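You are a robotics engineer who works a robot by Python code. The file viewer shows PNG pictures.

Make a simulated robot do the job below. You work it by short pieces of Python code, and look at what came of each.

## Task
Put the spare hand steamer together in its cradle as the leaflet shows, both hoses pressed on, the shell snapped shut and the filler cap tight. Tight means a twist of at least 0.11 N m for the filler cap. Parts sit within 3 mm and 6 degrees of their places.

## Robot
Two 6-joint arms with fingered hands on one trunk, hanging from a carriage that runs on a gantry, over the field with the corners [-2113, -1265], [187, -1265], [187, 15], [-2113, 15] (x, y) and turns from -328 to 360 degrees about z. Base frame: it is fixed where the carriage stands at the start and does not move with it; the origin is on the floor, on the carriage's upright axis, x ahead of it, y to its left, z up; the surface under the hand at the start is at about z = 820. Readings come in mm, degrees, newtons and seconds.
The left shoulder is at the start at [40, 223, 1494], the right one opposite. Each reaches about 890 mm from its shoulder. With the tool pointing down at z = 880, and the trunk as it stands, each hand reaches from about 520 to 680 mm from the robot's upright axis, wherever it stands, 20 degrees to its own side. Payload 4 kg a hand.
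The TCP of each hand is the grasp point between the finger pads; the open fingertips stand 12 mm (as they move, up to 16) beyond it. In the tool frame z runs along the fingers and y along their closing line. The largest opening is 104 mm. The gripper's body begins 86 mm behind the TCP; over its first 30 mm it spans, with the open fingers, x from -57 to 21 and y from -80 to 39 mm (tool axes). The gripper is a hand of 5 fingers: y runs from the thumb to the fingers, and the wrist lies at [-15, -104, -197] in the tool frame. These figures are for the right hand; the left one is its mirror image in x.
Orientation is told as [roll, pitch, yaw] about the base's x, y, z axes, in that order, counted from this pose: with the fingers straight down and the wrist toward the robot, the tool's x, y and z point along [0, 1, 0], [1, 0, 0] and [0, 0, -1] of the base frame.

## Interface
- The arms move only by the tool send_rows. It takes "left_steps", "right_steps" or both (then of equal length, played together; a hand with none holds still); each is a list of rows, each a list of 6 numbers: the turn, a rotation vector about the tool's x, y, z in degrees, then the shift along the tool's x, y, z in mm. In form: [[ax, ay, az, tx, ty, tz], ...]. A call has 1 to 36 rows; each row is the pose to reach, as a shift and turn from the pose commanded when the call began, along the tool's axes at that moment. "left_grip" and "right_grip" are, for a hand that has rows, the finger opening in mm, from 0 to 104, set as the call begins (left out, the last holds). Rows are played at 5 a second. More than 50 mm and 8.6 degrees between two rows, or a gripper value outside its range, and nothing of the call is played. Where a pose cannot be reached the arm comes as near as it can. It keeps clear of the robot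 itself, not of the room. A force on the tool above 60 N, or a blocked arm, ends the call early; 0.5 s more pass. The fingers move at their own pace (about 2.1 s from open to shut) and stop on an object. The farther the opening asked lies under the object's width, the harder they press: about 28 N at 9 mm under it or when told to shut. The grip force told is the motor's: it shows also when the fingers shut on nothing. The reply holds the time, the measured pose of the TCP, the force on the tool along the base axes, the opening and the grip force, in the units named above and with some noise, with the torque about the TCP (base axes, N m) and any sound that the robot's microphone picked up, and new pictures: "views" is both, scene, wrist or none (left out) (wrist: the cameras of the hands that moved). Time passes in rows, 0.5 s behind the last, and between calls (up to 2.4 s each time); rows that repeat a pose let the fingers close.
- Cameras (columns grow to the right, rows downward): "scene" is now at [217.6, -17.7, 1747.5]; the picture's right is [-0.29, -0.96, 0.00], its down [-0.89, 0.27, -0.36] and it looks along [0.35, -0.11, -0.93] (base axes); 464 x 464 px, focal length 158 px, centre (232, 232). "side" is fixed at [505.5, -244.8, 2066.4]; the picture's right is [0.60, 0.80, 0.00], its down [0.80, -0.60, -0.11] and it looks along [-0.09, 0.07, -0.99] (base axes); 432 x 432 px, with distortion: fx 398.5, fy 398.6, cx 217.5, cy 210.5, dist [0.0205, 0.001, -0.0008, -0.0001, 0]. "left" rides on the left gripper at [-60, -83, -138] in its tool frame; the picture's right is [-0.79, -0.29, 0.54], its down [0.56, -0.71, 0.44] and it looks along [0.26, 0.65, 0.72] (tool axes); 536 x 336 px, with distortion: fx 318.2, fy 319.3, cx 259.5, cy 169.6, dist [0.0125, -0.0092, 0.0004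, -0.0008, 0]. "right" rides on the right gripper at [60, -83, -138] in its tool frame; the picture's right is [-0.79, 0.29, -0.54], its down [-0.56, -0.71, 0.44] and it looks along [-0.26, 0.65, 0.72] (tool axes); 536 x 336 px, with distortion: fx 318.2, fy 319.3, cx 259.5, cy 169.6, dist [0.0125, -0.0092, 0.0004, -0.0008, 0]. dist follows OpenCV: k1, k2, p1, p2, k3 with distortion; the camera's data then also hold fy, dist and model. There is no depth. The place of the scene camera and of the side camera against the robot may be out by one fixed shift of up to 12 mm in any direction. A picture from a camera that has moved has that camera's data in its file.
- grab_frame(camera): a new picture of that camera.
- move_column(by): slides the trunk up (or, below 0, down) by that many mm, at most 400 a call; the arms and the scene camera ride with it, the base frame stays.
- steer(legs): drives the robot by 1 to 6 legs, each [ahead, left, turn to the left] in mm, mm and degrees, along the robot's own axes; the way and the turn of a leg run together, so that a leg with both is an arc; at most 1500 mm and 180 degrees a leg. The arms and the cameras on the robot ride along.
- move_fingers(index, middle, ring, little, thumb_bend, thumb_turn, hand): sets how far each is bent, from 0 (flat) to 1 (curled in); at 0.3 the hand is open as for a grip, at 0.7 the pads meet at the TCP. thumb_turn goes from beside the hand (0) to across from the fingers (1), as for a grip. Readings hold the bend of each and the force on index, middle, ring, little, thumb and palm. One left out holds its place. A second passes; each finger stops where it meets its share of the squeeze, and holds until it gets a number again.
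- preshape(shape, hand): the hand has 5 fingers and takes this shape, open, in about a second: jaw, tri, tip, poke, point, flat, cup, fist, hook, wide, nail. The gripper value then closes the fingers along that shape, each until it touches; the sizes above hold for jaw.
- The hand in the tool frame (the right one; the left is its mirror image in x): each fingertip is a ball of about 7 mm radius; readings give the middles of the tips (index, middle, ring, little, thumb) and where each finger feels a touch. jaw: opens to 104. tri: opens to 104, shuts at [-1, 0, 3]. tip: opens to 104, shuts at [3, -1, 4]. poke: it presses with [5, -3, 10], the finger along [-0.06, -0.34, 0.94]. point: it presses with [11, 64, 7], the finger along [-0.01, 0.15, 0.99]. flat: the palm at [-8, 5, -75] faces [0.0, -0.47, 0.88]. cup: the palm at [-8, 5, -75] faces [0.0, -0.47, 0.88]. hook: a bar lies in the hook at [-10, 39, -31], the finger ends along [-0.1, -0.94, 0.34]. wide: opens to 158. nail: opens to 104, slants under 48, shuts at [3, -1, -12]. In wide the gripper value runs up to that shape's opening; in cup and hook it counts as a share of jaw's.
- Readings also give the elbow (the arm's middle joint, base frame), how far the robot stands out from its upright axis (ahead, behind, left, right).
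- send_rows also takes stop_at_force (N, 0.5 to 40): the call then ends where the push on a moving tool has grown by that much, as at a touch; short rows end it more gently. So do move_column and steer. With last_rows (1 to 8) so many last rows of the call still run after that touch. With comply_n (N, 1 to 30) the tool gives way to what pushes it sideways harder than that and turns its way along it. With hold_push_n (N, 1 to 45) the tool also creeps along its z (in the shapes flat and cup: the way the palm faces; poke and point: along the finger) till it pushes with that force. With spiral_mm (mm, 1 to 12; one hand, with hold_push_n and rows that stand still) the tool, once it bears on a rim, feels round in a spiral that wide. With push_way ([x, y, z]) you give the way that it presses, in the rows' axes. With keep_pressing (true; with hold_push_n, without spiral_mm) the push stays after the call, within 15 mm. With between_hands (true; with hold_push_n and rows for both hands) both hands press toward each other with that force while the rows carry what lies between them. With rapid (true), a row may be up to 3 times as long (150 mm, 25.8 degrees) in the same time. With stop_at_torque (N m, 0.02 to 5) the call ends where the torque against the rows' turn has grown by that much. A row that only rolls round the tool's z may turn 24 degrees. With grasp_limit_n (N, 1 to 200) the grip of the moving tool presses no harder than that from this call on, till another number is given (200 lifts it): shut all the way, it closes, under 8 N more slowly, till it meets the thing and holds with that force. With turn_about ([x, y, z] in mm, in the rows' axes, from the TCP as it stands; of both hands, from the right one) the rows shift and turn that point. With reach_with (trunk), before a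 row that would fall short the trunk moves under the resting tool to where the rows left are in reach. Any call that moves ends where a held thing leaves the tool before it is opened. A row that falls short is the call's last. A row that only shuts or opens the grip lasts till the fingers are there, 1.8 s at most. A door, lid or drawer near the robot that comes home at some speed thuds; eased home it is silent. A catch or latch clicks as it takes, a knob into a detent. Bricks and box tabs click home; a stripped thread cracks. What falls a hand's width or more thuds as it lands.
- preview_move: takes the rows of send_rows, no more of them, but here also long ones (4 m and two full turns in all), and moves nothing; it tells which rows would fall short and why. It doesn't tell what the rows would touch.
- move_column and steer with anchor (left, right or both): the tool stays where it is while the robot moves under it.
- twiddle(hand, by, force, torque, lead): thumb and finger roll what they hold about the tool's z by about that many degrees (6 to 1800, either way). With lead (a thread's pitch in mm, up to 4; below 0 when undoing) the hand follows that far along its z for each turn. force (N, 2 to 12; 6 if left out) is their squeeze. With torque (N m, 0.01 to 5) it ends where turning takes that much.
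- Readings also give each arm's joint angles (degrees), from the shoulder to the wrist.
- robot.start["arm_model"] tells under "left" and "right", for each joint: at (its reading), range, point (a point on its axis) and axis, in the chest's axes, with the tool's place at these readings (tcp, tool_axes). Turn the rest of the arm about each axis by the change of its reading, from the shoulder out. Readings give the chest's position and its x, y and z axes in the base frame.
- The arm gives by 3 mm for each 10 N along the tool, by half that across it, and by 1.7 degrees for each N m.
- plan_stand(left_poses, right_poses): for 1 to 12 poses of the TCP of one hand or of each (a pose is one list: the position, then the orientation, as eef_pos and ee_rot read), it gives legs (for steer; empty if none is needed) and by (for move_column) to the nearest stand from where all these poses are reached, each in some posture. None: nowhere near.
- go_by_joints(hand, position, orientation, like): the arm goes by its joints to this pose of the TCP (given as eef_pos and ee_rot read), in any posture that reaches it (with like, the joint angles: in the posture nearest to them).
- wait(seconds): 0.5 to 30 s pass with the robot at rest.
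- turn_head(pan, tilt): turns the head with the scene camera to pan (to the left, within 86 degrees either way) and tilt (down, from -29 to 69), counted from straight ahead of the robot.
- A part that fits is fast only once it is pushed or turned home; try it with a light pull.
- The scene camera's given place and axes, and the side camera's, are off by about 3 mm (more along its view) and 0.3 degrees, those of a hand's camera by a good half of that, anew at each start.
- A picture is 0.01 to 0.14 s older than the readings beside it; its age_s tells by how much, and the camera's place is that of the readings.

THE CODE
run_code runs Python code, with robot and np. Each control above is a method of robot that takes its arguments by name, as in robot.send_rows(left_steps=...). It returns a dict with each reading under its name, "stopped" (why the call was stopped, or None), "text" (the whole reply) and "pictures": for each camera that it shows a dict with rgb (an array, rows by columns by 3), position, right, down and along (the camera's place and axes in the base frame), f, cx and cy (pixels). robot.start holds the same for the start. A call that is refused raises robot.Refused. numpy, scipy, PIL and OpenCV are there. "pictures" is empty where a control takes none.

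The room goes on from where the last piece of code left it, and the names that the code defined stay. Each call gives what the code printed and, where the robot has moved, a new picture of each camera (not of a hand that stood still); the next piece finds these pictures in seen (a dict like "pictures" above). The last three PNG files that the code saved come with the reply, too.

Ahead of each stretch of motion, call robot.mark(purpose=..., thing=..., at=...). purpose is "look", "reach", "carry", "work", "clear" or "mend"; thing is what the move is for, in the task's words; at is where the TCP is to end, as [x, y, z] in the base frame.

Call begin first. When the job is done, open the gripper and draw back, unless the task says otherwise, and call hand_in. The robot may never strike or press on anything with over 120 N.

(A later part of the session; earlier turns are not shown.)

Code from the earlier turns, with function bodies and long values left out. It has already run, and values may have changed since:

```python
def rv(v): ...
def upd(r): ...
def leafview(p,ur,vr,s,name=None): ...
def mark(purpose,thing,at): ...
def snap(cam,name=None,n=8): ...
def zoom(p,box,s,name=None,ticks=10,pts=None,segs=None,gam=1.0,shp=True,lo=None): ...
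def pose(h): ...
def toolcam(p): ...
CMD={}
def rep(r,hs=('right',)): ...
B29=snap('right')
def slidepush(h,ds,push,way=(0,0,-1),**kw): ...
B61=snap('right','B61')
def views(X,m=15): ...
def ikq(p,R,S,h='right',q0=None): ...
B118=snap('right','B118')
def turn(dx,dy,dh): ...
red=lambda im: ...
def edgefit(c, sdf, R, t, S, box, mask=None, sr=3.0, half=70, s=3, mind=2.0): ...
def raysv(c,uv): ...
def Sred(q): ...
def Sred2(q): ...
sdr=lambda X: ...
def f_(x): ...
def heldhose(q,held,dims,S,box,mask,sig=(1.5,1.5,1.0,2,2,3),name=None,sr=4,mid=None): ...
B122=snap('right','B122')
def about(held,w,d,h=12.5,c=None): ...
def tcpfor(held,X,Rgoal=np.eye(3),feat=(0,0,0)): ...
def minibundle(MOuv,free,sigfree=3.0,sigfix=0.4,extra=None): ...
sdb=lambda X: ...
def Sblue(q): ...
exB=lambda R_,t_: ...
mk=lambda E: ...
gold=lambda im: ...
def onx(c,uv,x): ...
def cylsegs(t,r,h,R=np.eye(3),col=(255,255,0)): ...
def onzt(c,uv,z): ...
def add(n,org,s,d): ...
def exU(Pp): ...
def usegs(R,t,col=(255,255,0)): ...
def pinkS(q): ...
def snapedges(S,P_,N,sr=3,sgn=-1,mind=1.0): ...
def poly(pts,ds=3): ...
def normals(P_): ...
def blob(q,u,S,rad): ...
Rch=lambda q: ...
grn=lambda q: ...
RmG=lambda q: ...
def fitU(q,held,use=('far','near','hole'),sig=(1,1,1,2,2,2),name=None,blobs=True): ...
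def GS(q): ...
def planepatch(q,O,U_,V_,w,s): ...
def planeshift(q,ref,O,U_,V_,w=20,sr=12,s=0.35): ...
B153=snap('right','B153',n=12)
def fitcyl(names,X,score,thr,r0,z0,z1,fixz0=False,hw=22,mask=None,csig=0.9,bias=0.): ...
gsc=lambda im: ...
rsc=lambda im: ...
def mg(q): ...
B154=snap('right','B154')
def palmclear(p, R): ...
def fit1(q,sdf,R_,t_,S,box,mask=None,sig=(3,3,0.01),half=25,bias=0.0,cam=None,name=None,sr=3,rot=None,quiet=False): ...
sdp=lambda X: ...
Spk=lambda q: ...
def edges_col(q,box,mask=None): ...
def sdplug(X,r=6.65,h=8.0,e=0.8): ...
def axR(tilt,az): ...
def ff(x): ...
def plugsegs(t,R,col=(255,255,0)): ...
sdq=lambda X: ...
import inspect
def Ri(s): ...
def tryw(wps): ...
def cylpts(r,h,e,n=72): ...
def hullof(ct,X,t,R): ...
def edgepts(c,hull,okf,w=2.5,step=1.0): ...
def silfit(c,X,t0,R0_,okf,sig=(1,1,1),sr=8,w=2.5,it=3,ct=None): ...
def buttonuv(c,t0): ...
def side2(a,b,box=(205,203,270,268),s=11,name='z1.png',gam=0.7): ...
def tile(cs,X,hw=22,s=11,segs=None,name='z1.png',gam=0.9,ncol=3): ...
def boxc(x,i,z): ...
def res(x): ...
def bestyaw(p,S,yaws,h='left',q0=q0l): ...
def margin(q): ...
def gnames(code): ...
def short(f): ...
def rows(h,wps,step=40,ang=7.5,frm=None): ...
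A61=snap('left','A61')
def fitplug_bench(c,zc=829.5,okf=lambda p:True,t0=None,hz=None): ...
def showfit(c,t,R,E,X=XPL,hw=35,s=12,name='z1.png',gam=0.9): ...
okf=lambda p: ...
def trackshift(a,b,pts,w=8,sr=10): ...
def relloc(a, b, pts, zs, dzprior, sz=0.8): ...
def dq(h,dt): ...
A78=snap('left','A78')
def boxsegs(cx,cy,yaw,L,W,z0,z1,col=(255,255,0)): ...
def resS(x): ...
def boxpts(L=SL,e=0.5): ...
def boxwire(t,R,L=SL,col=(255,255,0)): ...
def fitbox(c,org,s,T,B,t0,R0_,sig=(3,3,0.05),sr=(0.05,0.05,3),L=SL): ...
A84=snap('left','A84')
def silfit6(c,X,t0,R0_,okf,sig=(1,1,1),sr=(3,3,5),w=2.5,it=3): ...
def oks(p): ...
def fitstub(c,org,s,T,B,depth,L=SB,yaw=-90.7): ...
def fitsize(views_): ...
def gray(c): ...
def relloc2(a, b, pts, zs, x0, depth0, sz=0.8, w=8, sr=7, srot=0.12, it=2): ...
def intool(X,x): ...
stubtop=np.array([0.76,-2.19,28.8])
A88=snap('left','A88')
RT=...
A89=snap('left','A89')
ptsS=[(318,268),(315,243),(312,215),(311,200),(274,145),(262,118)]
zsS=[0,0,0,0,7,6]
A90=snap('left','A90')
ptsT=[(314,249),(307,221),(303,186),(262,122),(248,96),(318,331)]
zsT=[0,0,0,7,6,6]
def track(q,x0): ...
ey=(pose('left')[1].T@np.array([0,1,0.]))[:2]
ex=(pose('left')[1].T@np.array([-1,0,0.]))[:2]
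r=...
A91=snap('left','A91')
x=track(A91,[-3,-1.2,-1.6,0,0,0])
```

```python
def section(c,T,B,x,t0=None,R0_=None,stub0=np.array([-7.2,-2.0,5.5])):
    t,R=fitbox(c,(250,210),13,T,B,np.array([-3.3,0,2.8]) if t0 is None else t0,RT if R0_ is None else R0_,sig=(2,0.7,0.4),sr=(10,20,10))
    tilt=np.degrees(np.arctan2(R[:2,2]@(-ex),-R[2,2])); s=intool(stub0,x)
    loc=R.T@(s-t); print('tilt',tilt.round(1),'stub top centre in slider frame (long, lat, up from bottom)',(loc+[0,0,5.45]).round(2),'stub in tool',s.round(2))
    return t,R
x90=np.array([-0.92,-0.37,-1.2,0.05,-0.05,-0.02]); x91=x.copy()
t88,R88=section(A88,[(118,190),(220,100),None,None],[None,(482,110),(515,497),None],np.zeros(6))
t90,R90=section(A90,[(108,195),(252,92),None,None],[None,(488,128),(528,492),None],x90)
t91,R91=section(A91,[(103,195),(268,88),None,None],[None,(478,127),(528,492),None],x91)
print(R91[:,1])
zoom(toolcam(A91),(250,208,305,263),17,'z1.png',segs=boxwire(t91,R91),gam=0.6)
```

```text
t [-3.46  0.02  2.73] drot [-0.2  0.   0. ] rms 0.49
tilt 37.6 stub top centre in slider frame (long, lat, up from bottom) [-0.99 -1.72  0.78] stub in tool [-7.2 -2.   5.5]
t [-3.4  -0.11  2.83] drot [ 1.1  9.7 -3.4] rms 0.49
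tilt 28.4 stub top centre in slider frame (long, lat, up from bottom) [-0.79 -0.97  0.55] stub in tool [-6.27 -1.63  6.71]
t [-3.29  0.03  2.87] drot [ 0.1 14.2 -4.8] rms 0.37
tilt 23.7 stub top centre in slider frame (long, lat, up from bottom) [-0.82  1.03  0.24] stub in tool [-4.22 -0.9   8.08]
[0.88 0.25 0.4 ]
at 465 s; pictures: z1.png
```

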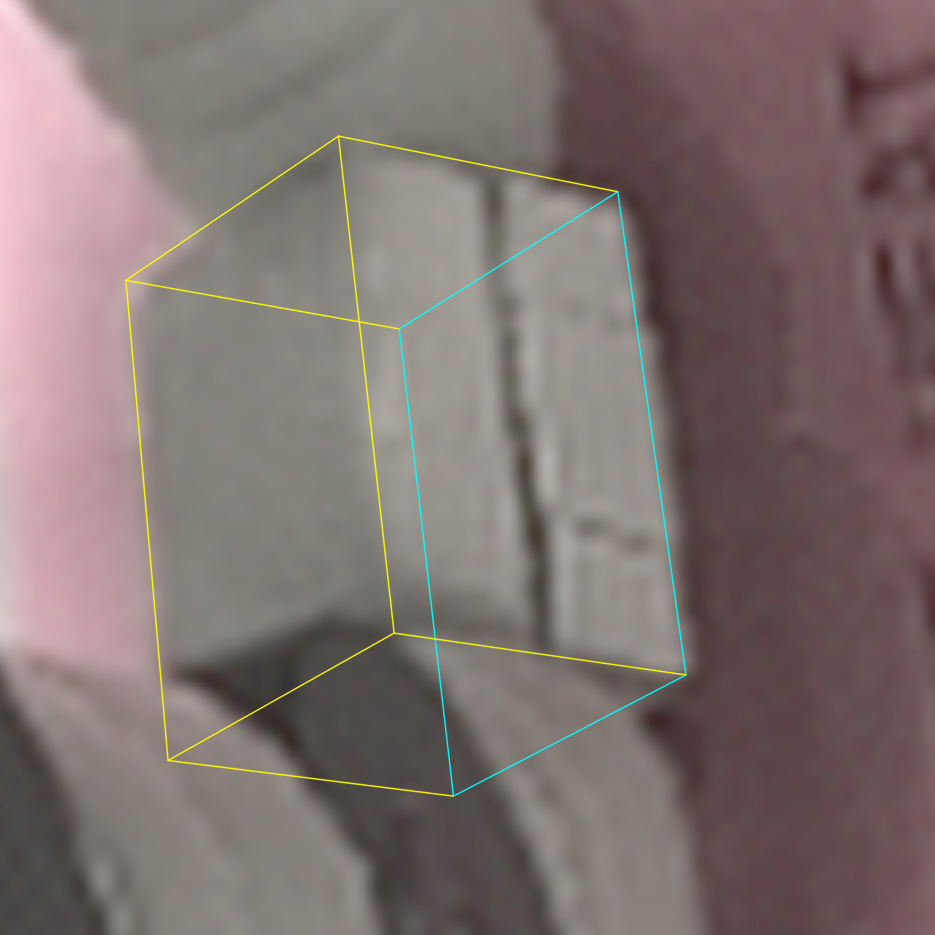

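```python
dl=-ex*2.0+ey*0.5
r=upd(robot.send_rows(left_steps=[[0,0,0,*(dl*0.6),0],[0,0,0,*dl,0.2],[0,0,0,*dl,0.9],[0,0,0,*dl,1.6],[0,0,0,*dl,2.3],[0,0,0,*dl,2.3]],stop_at_force=1.5)); CMD.clear(); rep(r,('left',)); print(r.get('left_touch'))
A92=snap('left','A92')
x92=track(A92,[-1,-1,-1.0,0,0,0])
side2(A91,A92,box=(250,210,305,265),s=13,gam=0.6)
```

```text
STOPPED: stopped in row 6 (left hand): the force on the tool changed by as much as was asked; the commanded pose now li
left t 467.1 p [400.1, -136.0, 914.3] rot [-0.4, 0.4, -74.6] F [-0.2, -0.2, 1.1] T [-0.01, 0.02, 0.0] open 11.7 gf 3.6 ff [3.8, 0.0, 0.0, 0.0, 4.0, 0.0]
[[-4.9, 7.5, 3.3], None, None, None, [-1.4, -7.9, 3.1]]
rel [-1.69 -1.65 -0.12  0.    0.01 -0.08] n 6 rms 0.15
at 467 s; pictures: scene, side, z1.png
```

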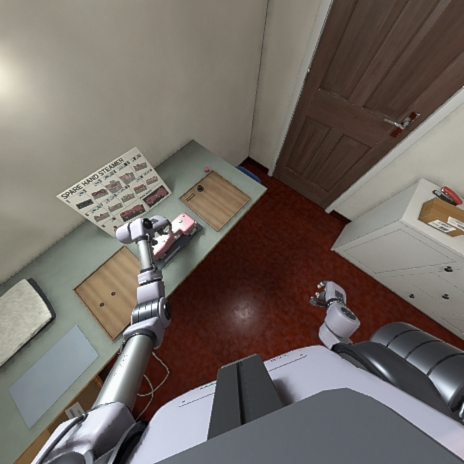

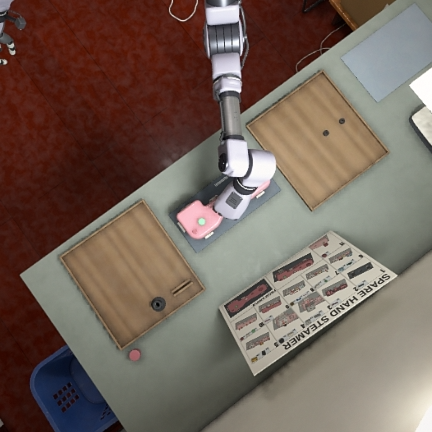

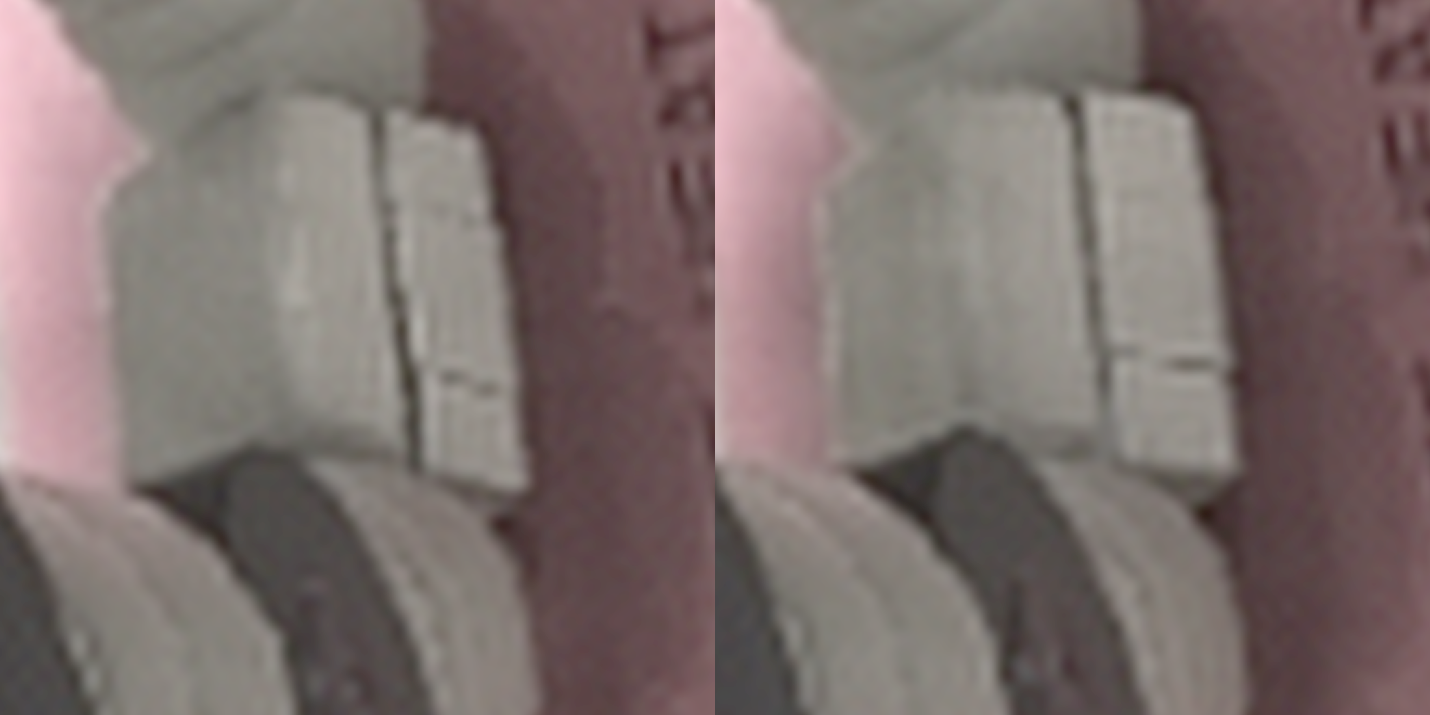

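```python
t92,R92=section(A92,[(108,190),(228,85),None,None],[None,(472,92),(527,475),None],x92)
print(r['left_fingertips'])
ct=toolcam(A92)
zoom(ct,(250,208,305,263),17,'z1.png',segs=boxwire(t92,R92),gam=0.6)
# other cameras: scene view of the contact
sc=snap('scene','S_sl'); 
zoom(A92,(280,150,420,320),6,'z2.png',gam=0.7)
```

```text
t [-3.69  0.41  2.68] drot [-0.8  3.2 -3.5] rms 0.37
tilt 34.2 stub top centre in slider frame (long, lat, up from bottom) [-0.54 -0.01  1.94] stub in tool [-5.51 -0.36  5.62]
[[-6.8, 13.5, 3.6], [9.2, -4.4, -53.6], [27.9, -5.8, -62.6], [41.6, -9.0, -67.9], [-0.5, -13.6, 3.4]]
at 467 s; pictures: z1.png, z2.png
```

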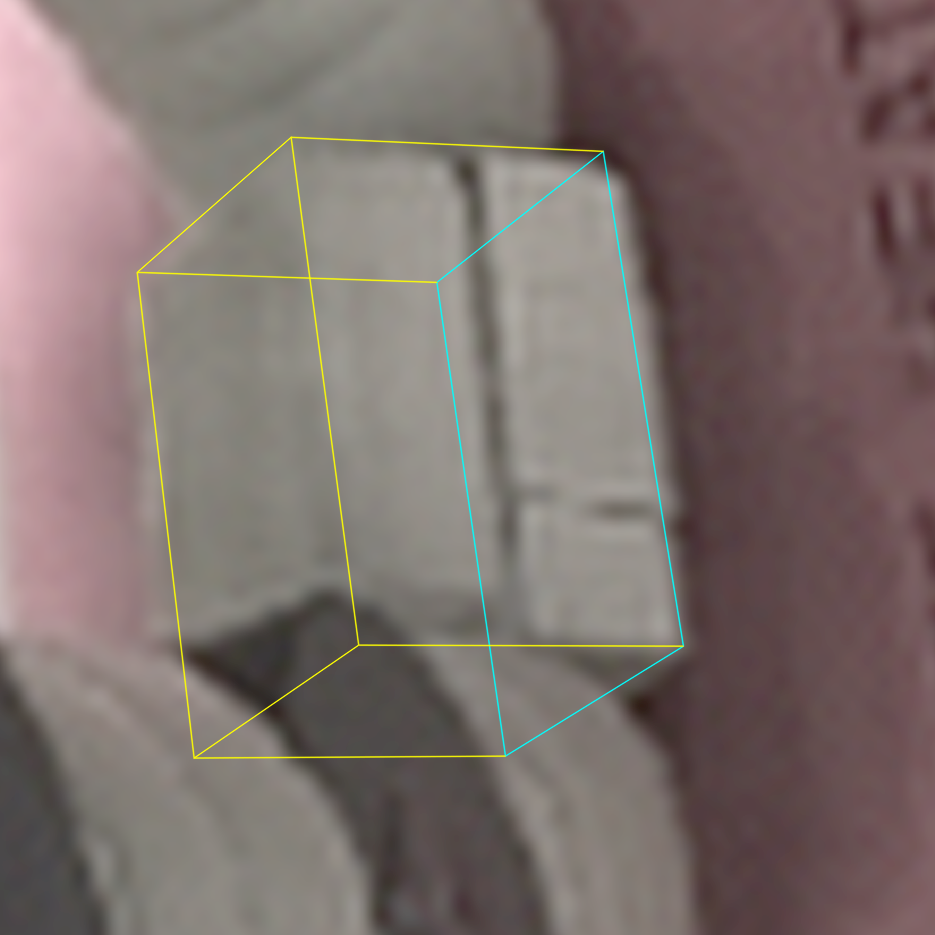

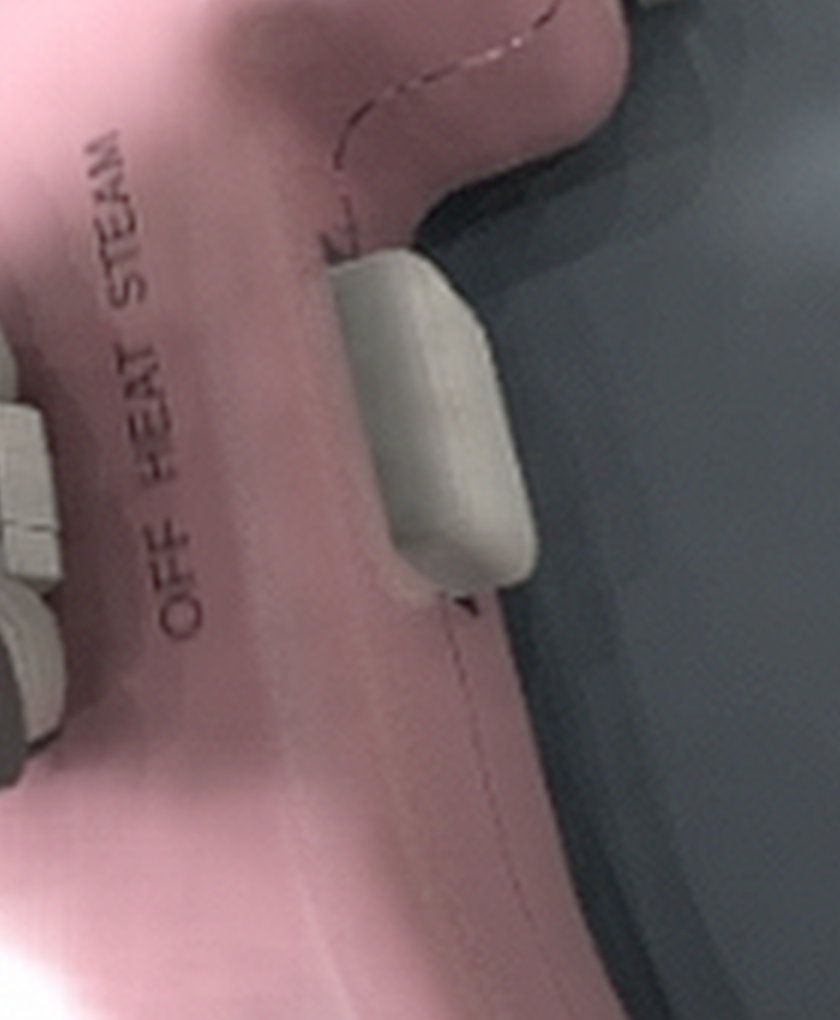

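```python
r=upd(robot.send_rows(left_steps=[[0,0,0,*(ex*0.8),0],[0,0,0,*(ex*1.6),0],[0,0,0,*(ex*2.4),0],[0,0,0,*(ex*2.4),0]],stop_at_force=3)); CMD.clear(); rep(r,('left',)); print(r.get('left_touch'))
A93=snap('left','A93')
x93=track(A93,[-4,-2.3,-0.3,0,0,0])
side2(A92,A93,box=(250,210,305,265),s=13,gam=0.6)
```

```text
left t 468.5 p [397.8, -137.5, 914.0] rot [-0.3, 0.4, -74.7] F [1.4, -0.1, 1.2] T [0.01, 0.0, 0.02] open 11.7 gf 3.4 ff [3.9, 0.1, 0.0, 0.0, 4.5, 0.1]
[[-6.4, 8.8, 4.6], None, None, None, [-1.5, -9.0, 4.9]]
rel [-3.65 -2.14  0.04 -0.02 -0.02 -0.02] n 6 rms 0.09
at 469 s; pictures: scene, side, z1.png
```

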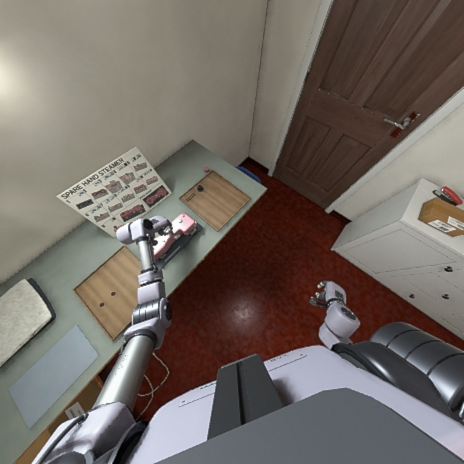

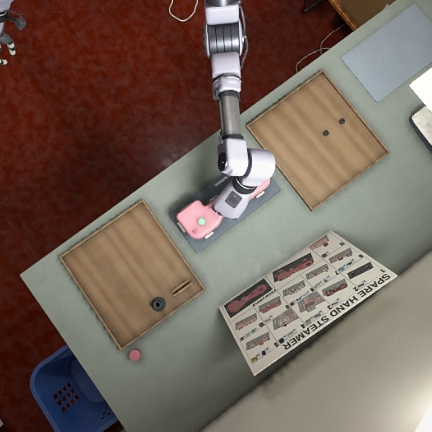

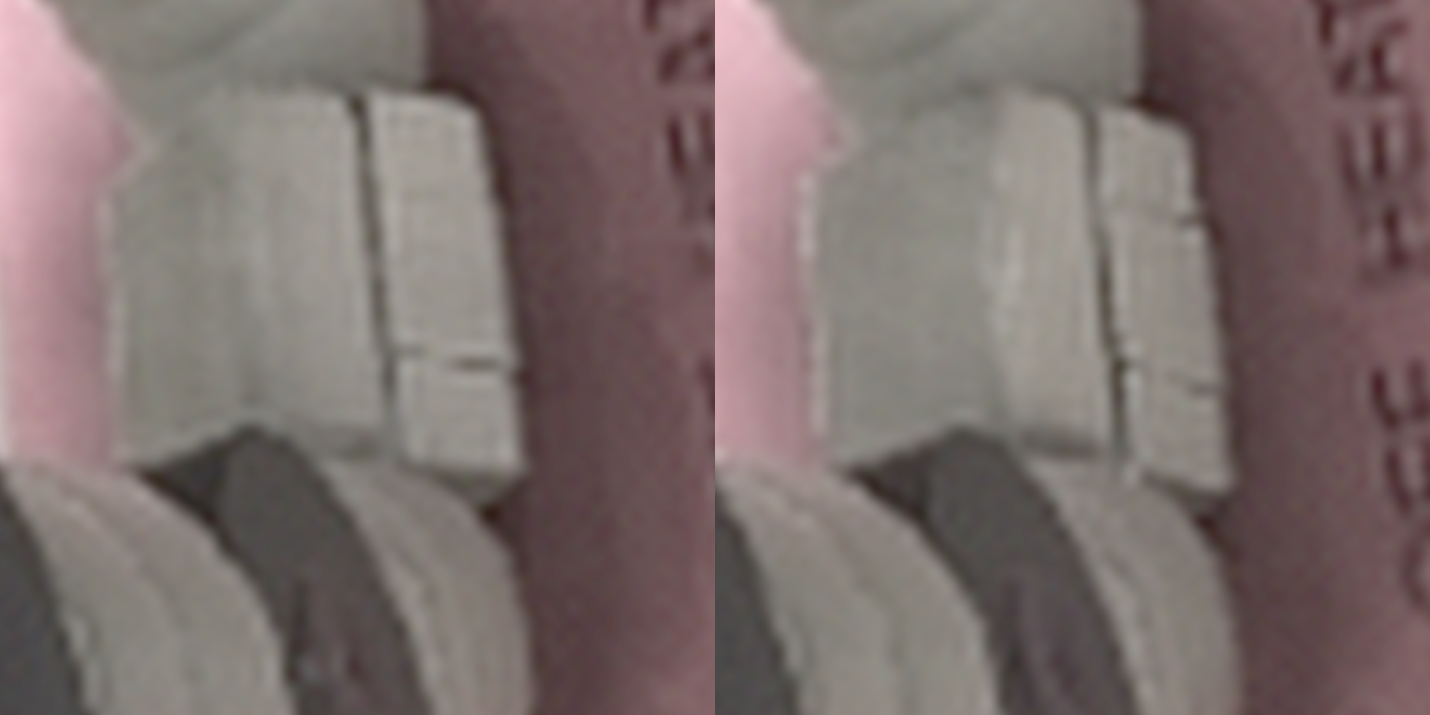

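```python
t93,R93=section(A93,[(92,185),(280,85),None,None],[None,(468,128),(517,498),None],x93,R0_=R91)
r=upd(robot.send_rows(left_steps=[[0,0,0,*(ex*0.7),-0.2],[0,0,0,*(ex*1.4),-0.3],[0,0,0,*(ex*2.0),-0.3],[0,0,0,*(ex*2.0),-0.3]],stop_at_force=3)); CMD.clear(); rep(r,('left',)); print(r.get('left_touch'))
A94=snap('left','A94')
x94=track(A94,[-5.5,-2.6,-0.2,0,0,0])
side2(A93,A94,box=(250,210,305,265),s=13,gam=0.6)
```

```text
t [-2.93  0.36  2.82] drot [-2.8  5.4  0.4] rms 0.44
tilt 17.8 stub top centre in slider frame (long, lat, up from bottom) [-0.18  0.17  2.74] stub in tool [-3.55  0.14  5.47]
left t 469.5 p [396.1, -136.8, 914.1] rot [-0.3, 0.5, -74.7] F [1.6, 0.1, 0.8] T [0.05, -0.01, -0.04] open 11.6 gf 3.5 ff [4.1, 0.0, 0.0, 0.1, 4.1, 0.0]
[[-5.7, 8.7, 4.8], None, None, None, [-0.8, -8.3, 3.7]]
rel [-5.14 -2.75 -0.24  0.18 -0.01 -0.08] n 6 rms 0.08
at 470 s; pictures: scene, side, z1.png
```

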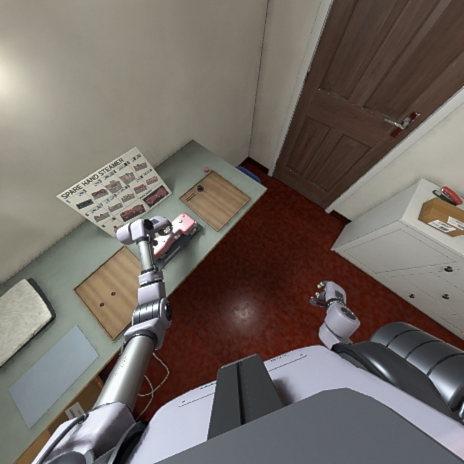

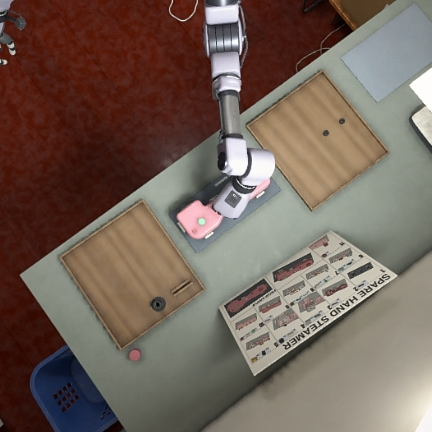

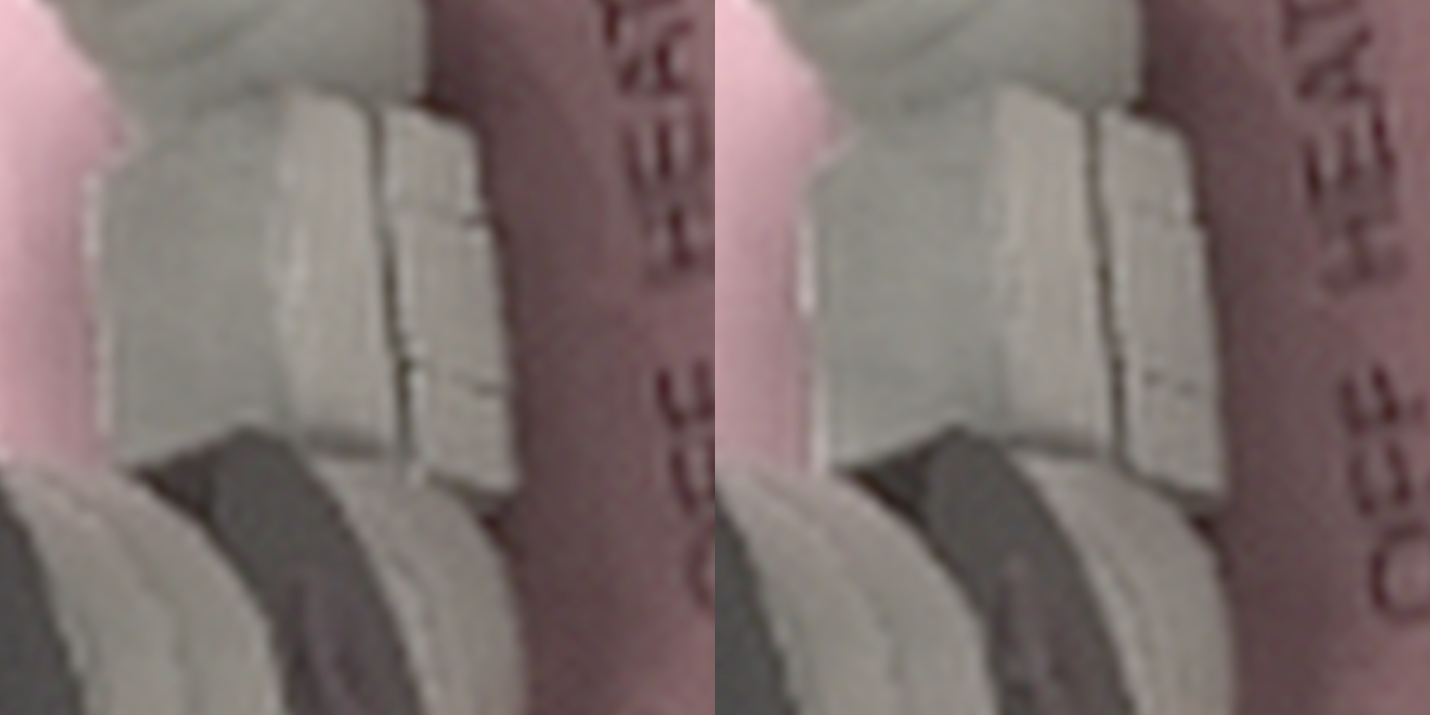

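```python
t94,R94=section(A94,[(90,185),(282,85),None,None],[None,(467,130),(511,500),None],x94,R0_=R93)
r=upd(robot.send_rows(left_steps=[[0,0,0,*(-ex*0.9),-0.5],[0,0,0,*(-ex*1.9),-0.5],[0,0,0,*(-ex*2.7),-0.4],[0,0,0,*(-ex*2.7),-0.4]],stop_at_force=3)); CMD.clear(); rep(r,('left',)); print(r.get('left_touch'))
A95=snap('left','A95')
x95=track(A95,[-2.8,-2.1,-0.5,0,0,0])
side2(A94,A95,box=(250,210,305,265),s=13,gam=0.6)
```

```text
t [-2.79  0.42  2.82] drot [0.1 1.  0.2] rms 0.52
tilt 16.9 stub top centre in slider frame (long, lat, up from bottom) [-0.    1.6   2.88] stub in tool [-2.06  0.77  5.74]
left t 470.5 p [398.4, -137.1, 914.6] rot [-0.5, 0.5, -74.7] F [0.5, -0.2, 0.6] T [0.02, 0.02, 0.01] open 11.6 gf 3.7 ff [3.9, 0.0, 0.1, 0.0, 4.1, 0.1]
[[-4.8, 8.6, 3.7], None, None, None, [-1.2, -8.3, 3.8]]
rel [-3.41 -2.43 -0.24  0.1  -0.02 -0.08] n 6 rms 0.06
at 471 s; pictures: scene, side, z1.png
```

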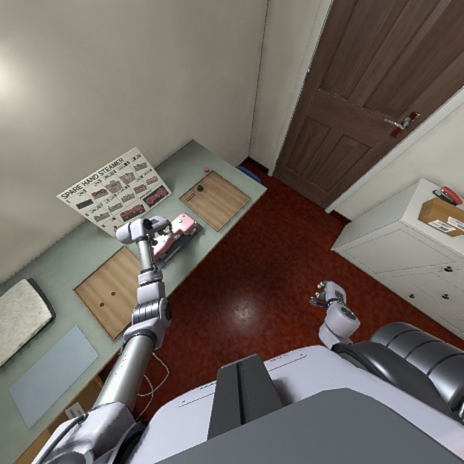

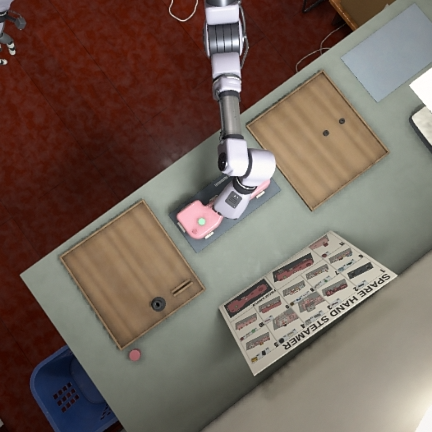

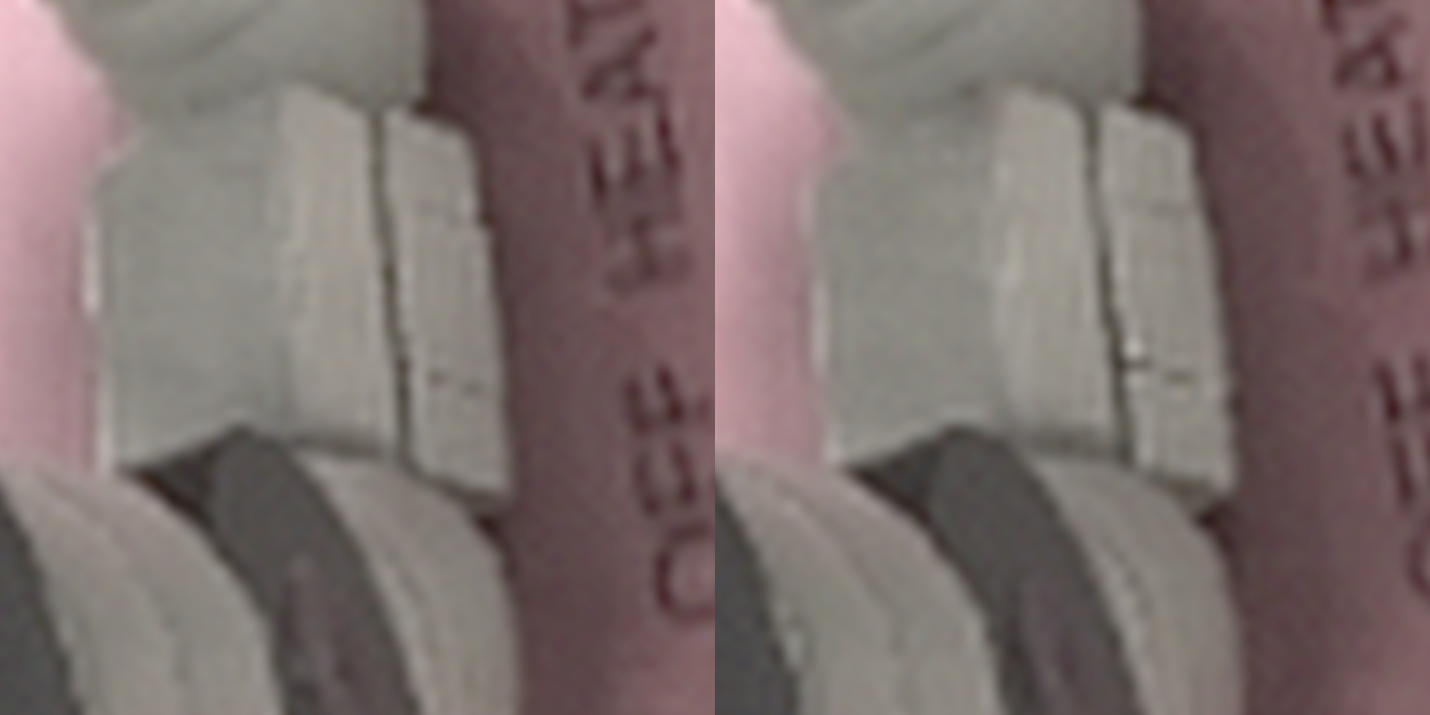

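```python
r=upd(robot.send_rows(left_steps=[[0,0,0,0,0,0],[0,0,0,0,0,-0.5],[0,0,0,0,0,-2],[0,0,0,0,0,-4]],left_grip=26)); CMD.clear(); rep(r,('left',)); print(r.get('left_touch'))
A96=snap('left','A96')
x96=track(A96,[-3.4,-2.4,-4,0,0,0])
ct=toolcam(A96); pL,RL=pose('left')
sb=intool(np.array([-7.2,-2.0,10.4]),x96); print(sb)
Rgoal_t=RL.T@rv([0,0,-90.7])
zoom(ct,(245,205,315,270),14,'z1.png',segs=boxwire(sb-[0,0,5.45],Rgoal_t),gam=0.6)
```

```text
left t 473.3 p [397.0, -136.6, 919.0] rot [-0.5, 0.5, -74.7] F [0.1, -0.5, -0.6] T [0.01, 0.03, -0.04] open 24.9 gf 0.1 ff [0.1, 0.1, 0.0, 0.0, 0.0, 0.1]
None
rel [-3.65 -2.19 -4.75 -0.03 -0.03 -0.06] n 6 rms 0.17
[-3.55  0.18 15.15]
at 473 s; pictures: scene, left, side, z1.png
```

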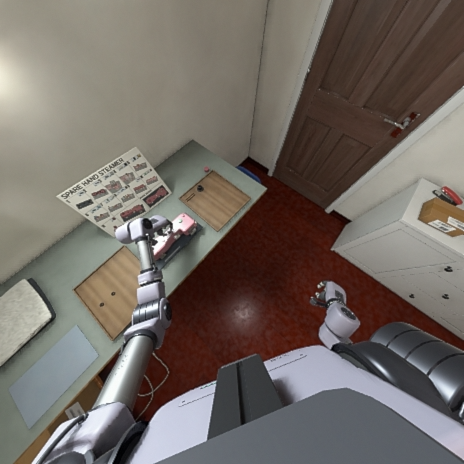

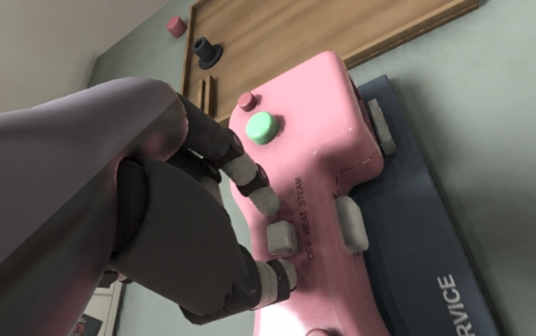

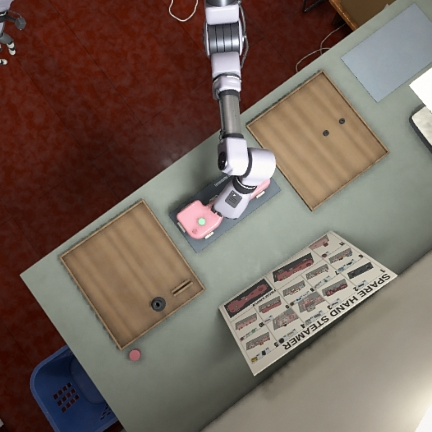

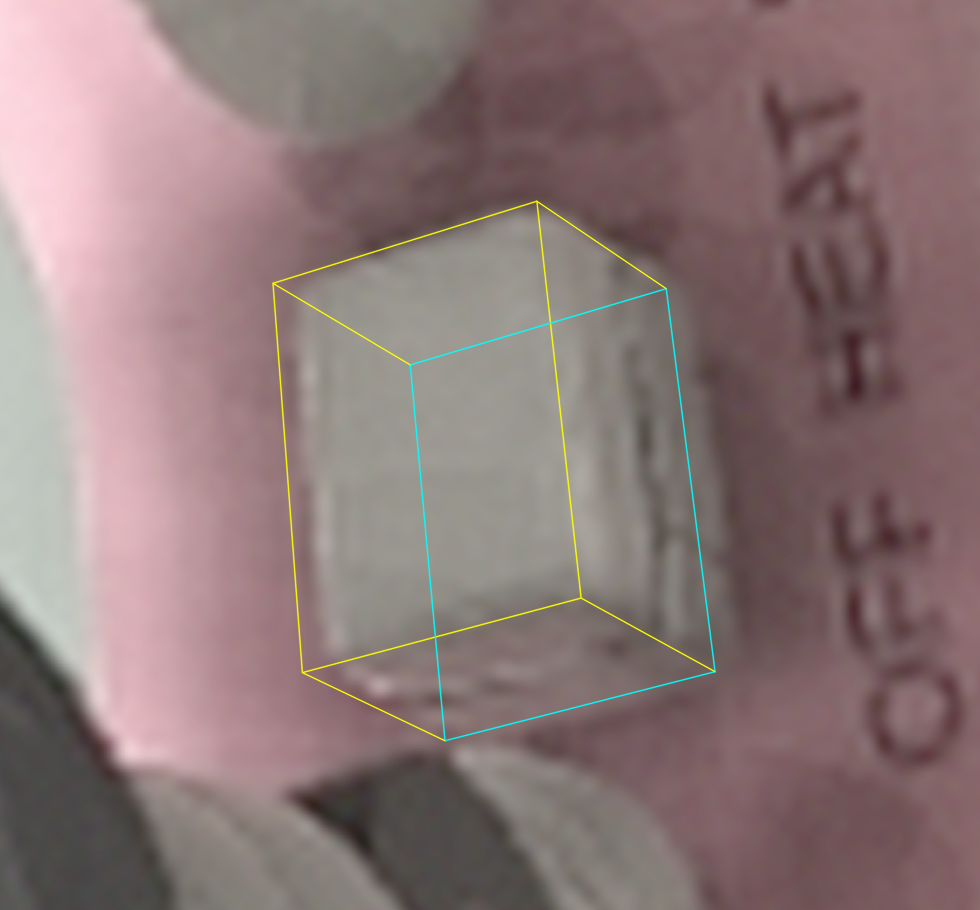

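```python
mark('work','slider cap',[395,-118.5,924])
r=upd(robot.send_rows(left_steps=[[0,0,0,0.2,-1,-8],[0,0,0,1.3,-10,-10.5],[0,0,0,2.4,-18,-9.5],[0,0,0,2.4,-18,-9.5]])); CMD.clear(); rep(r,('left',)); print(r['left_fingertips'][0])
A97=snap('left','A97'); ct=toolcam(A97)
tt=np.array([-4.2,0.3,9.7])-[2.4,-18,-9.5]
zoom(ct,(235,180,320,260),11,'z1.png',segs=boxwire(tt,Rgoal_t),gam=0.7)
```

```text
left t 474.3 p [394.5, -118.7, 928.1] rot [-0.5, 0.4, -74.7] F [0.5, 0.0, -0.1] T [-0.02, 0.0, 0.0] open 24.9 gf 0.1 ff [0.1, 0.0, 0.0, 0.1, 0.1, 0.0]
[-7.0, 20.2, 3.7]
at 474 s; pictures: scene, left, side, z1.png
```

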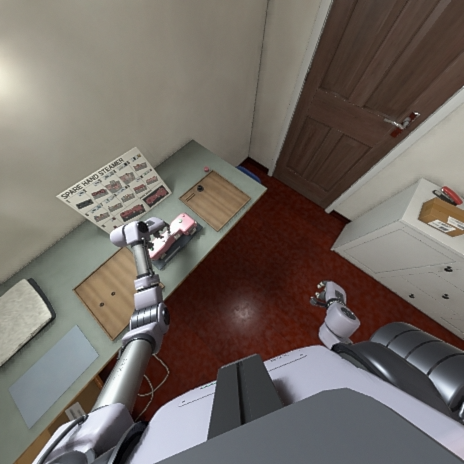

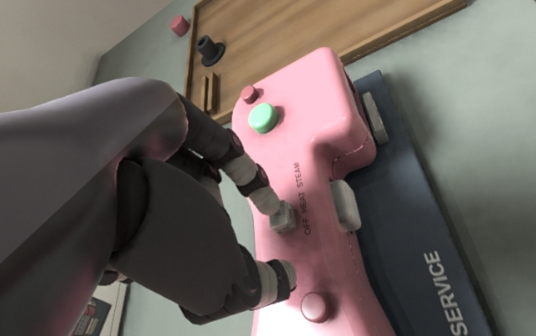

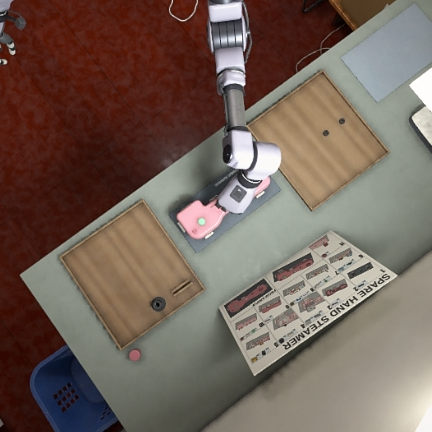

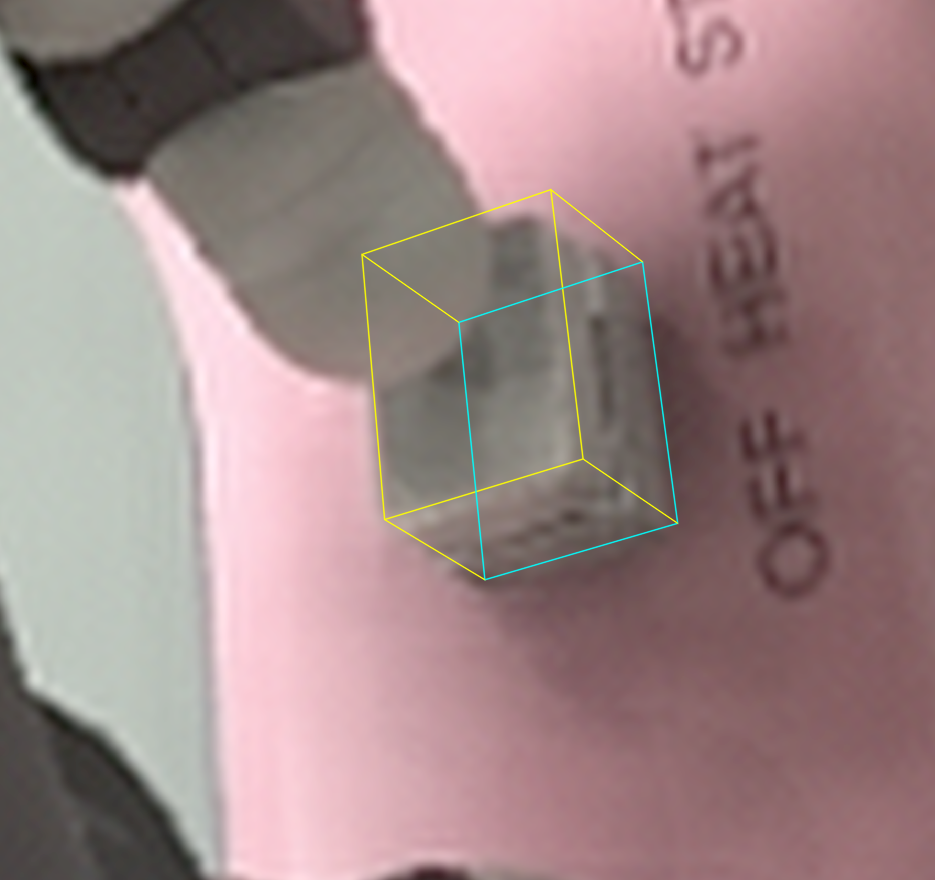

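```python
r=slidepush('left',[(0,0,0)]*5,9)
print(r.get('left_touch'),r['left_finger forces'])
A98=snap('left','A98'); ct=toolcam(A98)
zoom(ct,(235,180,320,260),11,'z1.png',gam=0.7)
```

```text
left t 475.5 p [396.1, -121.0, 926.2] rot [-0.5, -0.2, -74.8] F [-3.4, -1.2, 10.0] T [-0.21, 0.08, -0.03] open 24.4 gf 0.0 ff [9.9, 0.0, 0.0, 0.0, 0.0, 0.1]
  | heard: snap
["left joints allow a turn about the tool's z of: [50.0, -70.0]", 'heard: snap']
[[-10.8, 18.1, 12.2], None, None, None, None] [9.9, 0.0, 0.0, 0.0, 0.0, 0.1]
at 476 s; pictures: scene, side, z1.png
```

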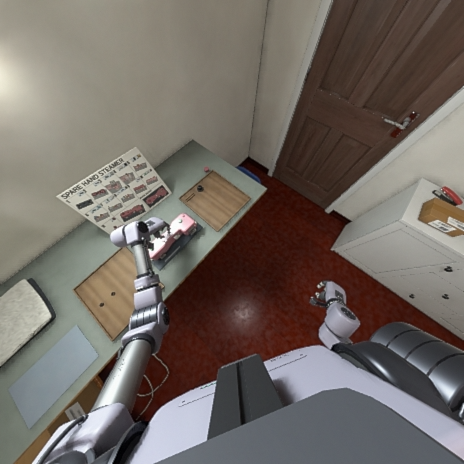

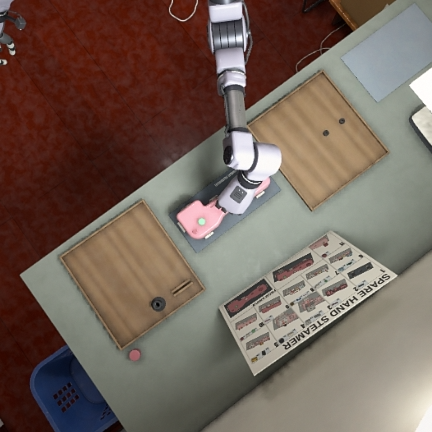

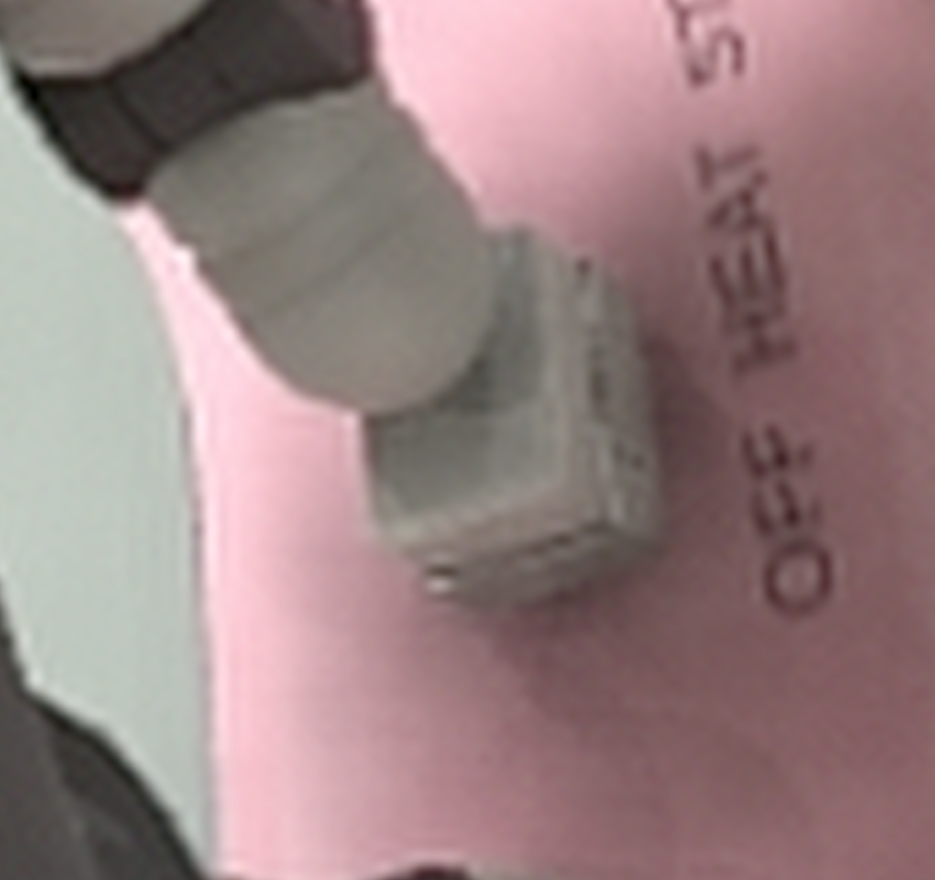

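```python
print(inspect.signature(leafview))
Xc=np.array([593,-618,833.])
views(Xc)
```

```text
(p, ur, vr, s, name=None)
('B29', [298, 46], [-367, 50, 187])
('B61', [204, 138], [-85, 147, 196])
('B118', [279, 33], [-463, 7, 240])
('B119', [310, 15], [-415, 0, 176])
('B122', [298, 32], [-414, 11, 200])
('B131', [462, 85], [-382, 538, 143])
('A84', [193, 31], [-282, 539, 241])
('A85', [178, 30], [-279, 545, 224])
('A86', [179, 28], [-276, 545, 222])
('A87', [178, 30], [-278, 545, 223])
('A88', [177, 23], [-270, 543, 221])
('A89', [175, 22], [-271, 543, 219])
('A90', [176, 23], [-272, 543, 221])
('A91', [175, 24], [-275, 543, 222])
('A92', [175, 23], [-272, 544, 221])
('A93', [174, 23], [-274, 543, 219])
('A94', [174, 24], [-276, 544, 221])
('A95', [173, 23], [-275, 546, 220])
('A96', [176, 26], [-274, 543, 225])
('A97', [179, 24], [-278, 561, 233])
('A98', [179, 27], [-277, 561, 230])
at 476 s; pictures: none, as the robot has not moved
```

```python
tile([B61,B29,B122,B118,A84,A97],Xc,hw=38,s=6,name='z1.png')
Xn=np.array([392.7,-22,915.])
tile([B154,A78,B153,A61] if 'B153' in globals() else [B154,A78,A61],Xn,hw=40,s=6,name='z2.png',ncol=2)
```

```text
at 476 s; pictures: z1.png, z2.png
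```

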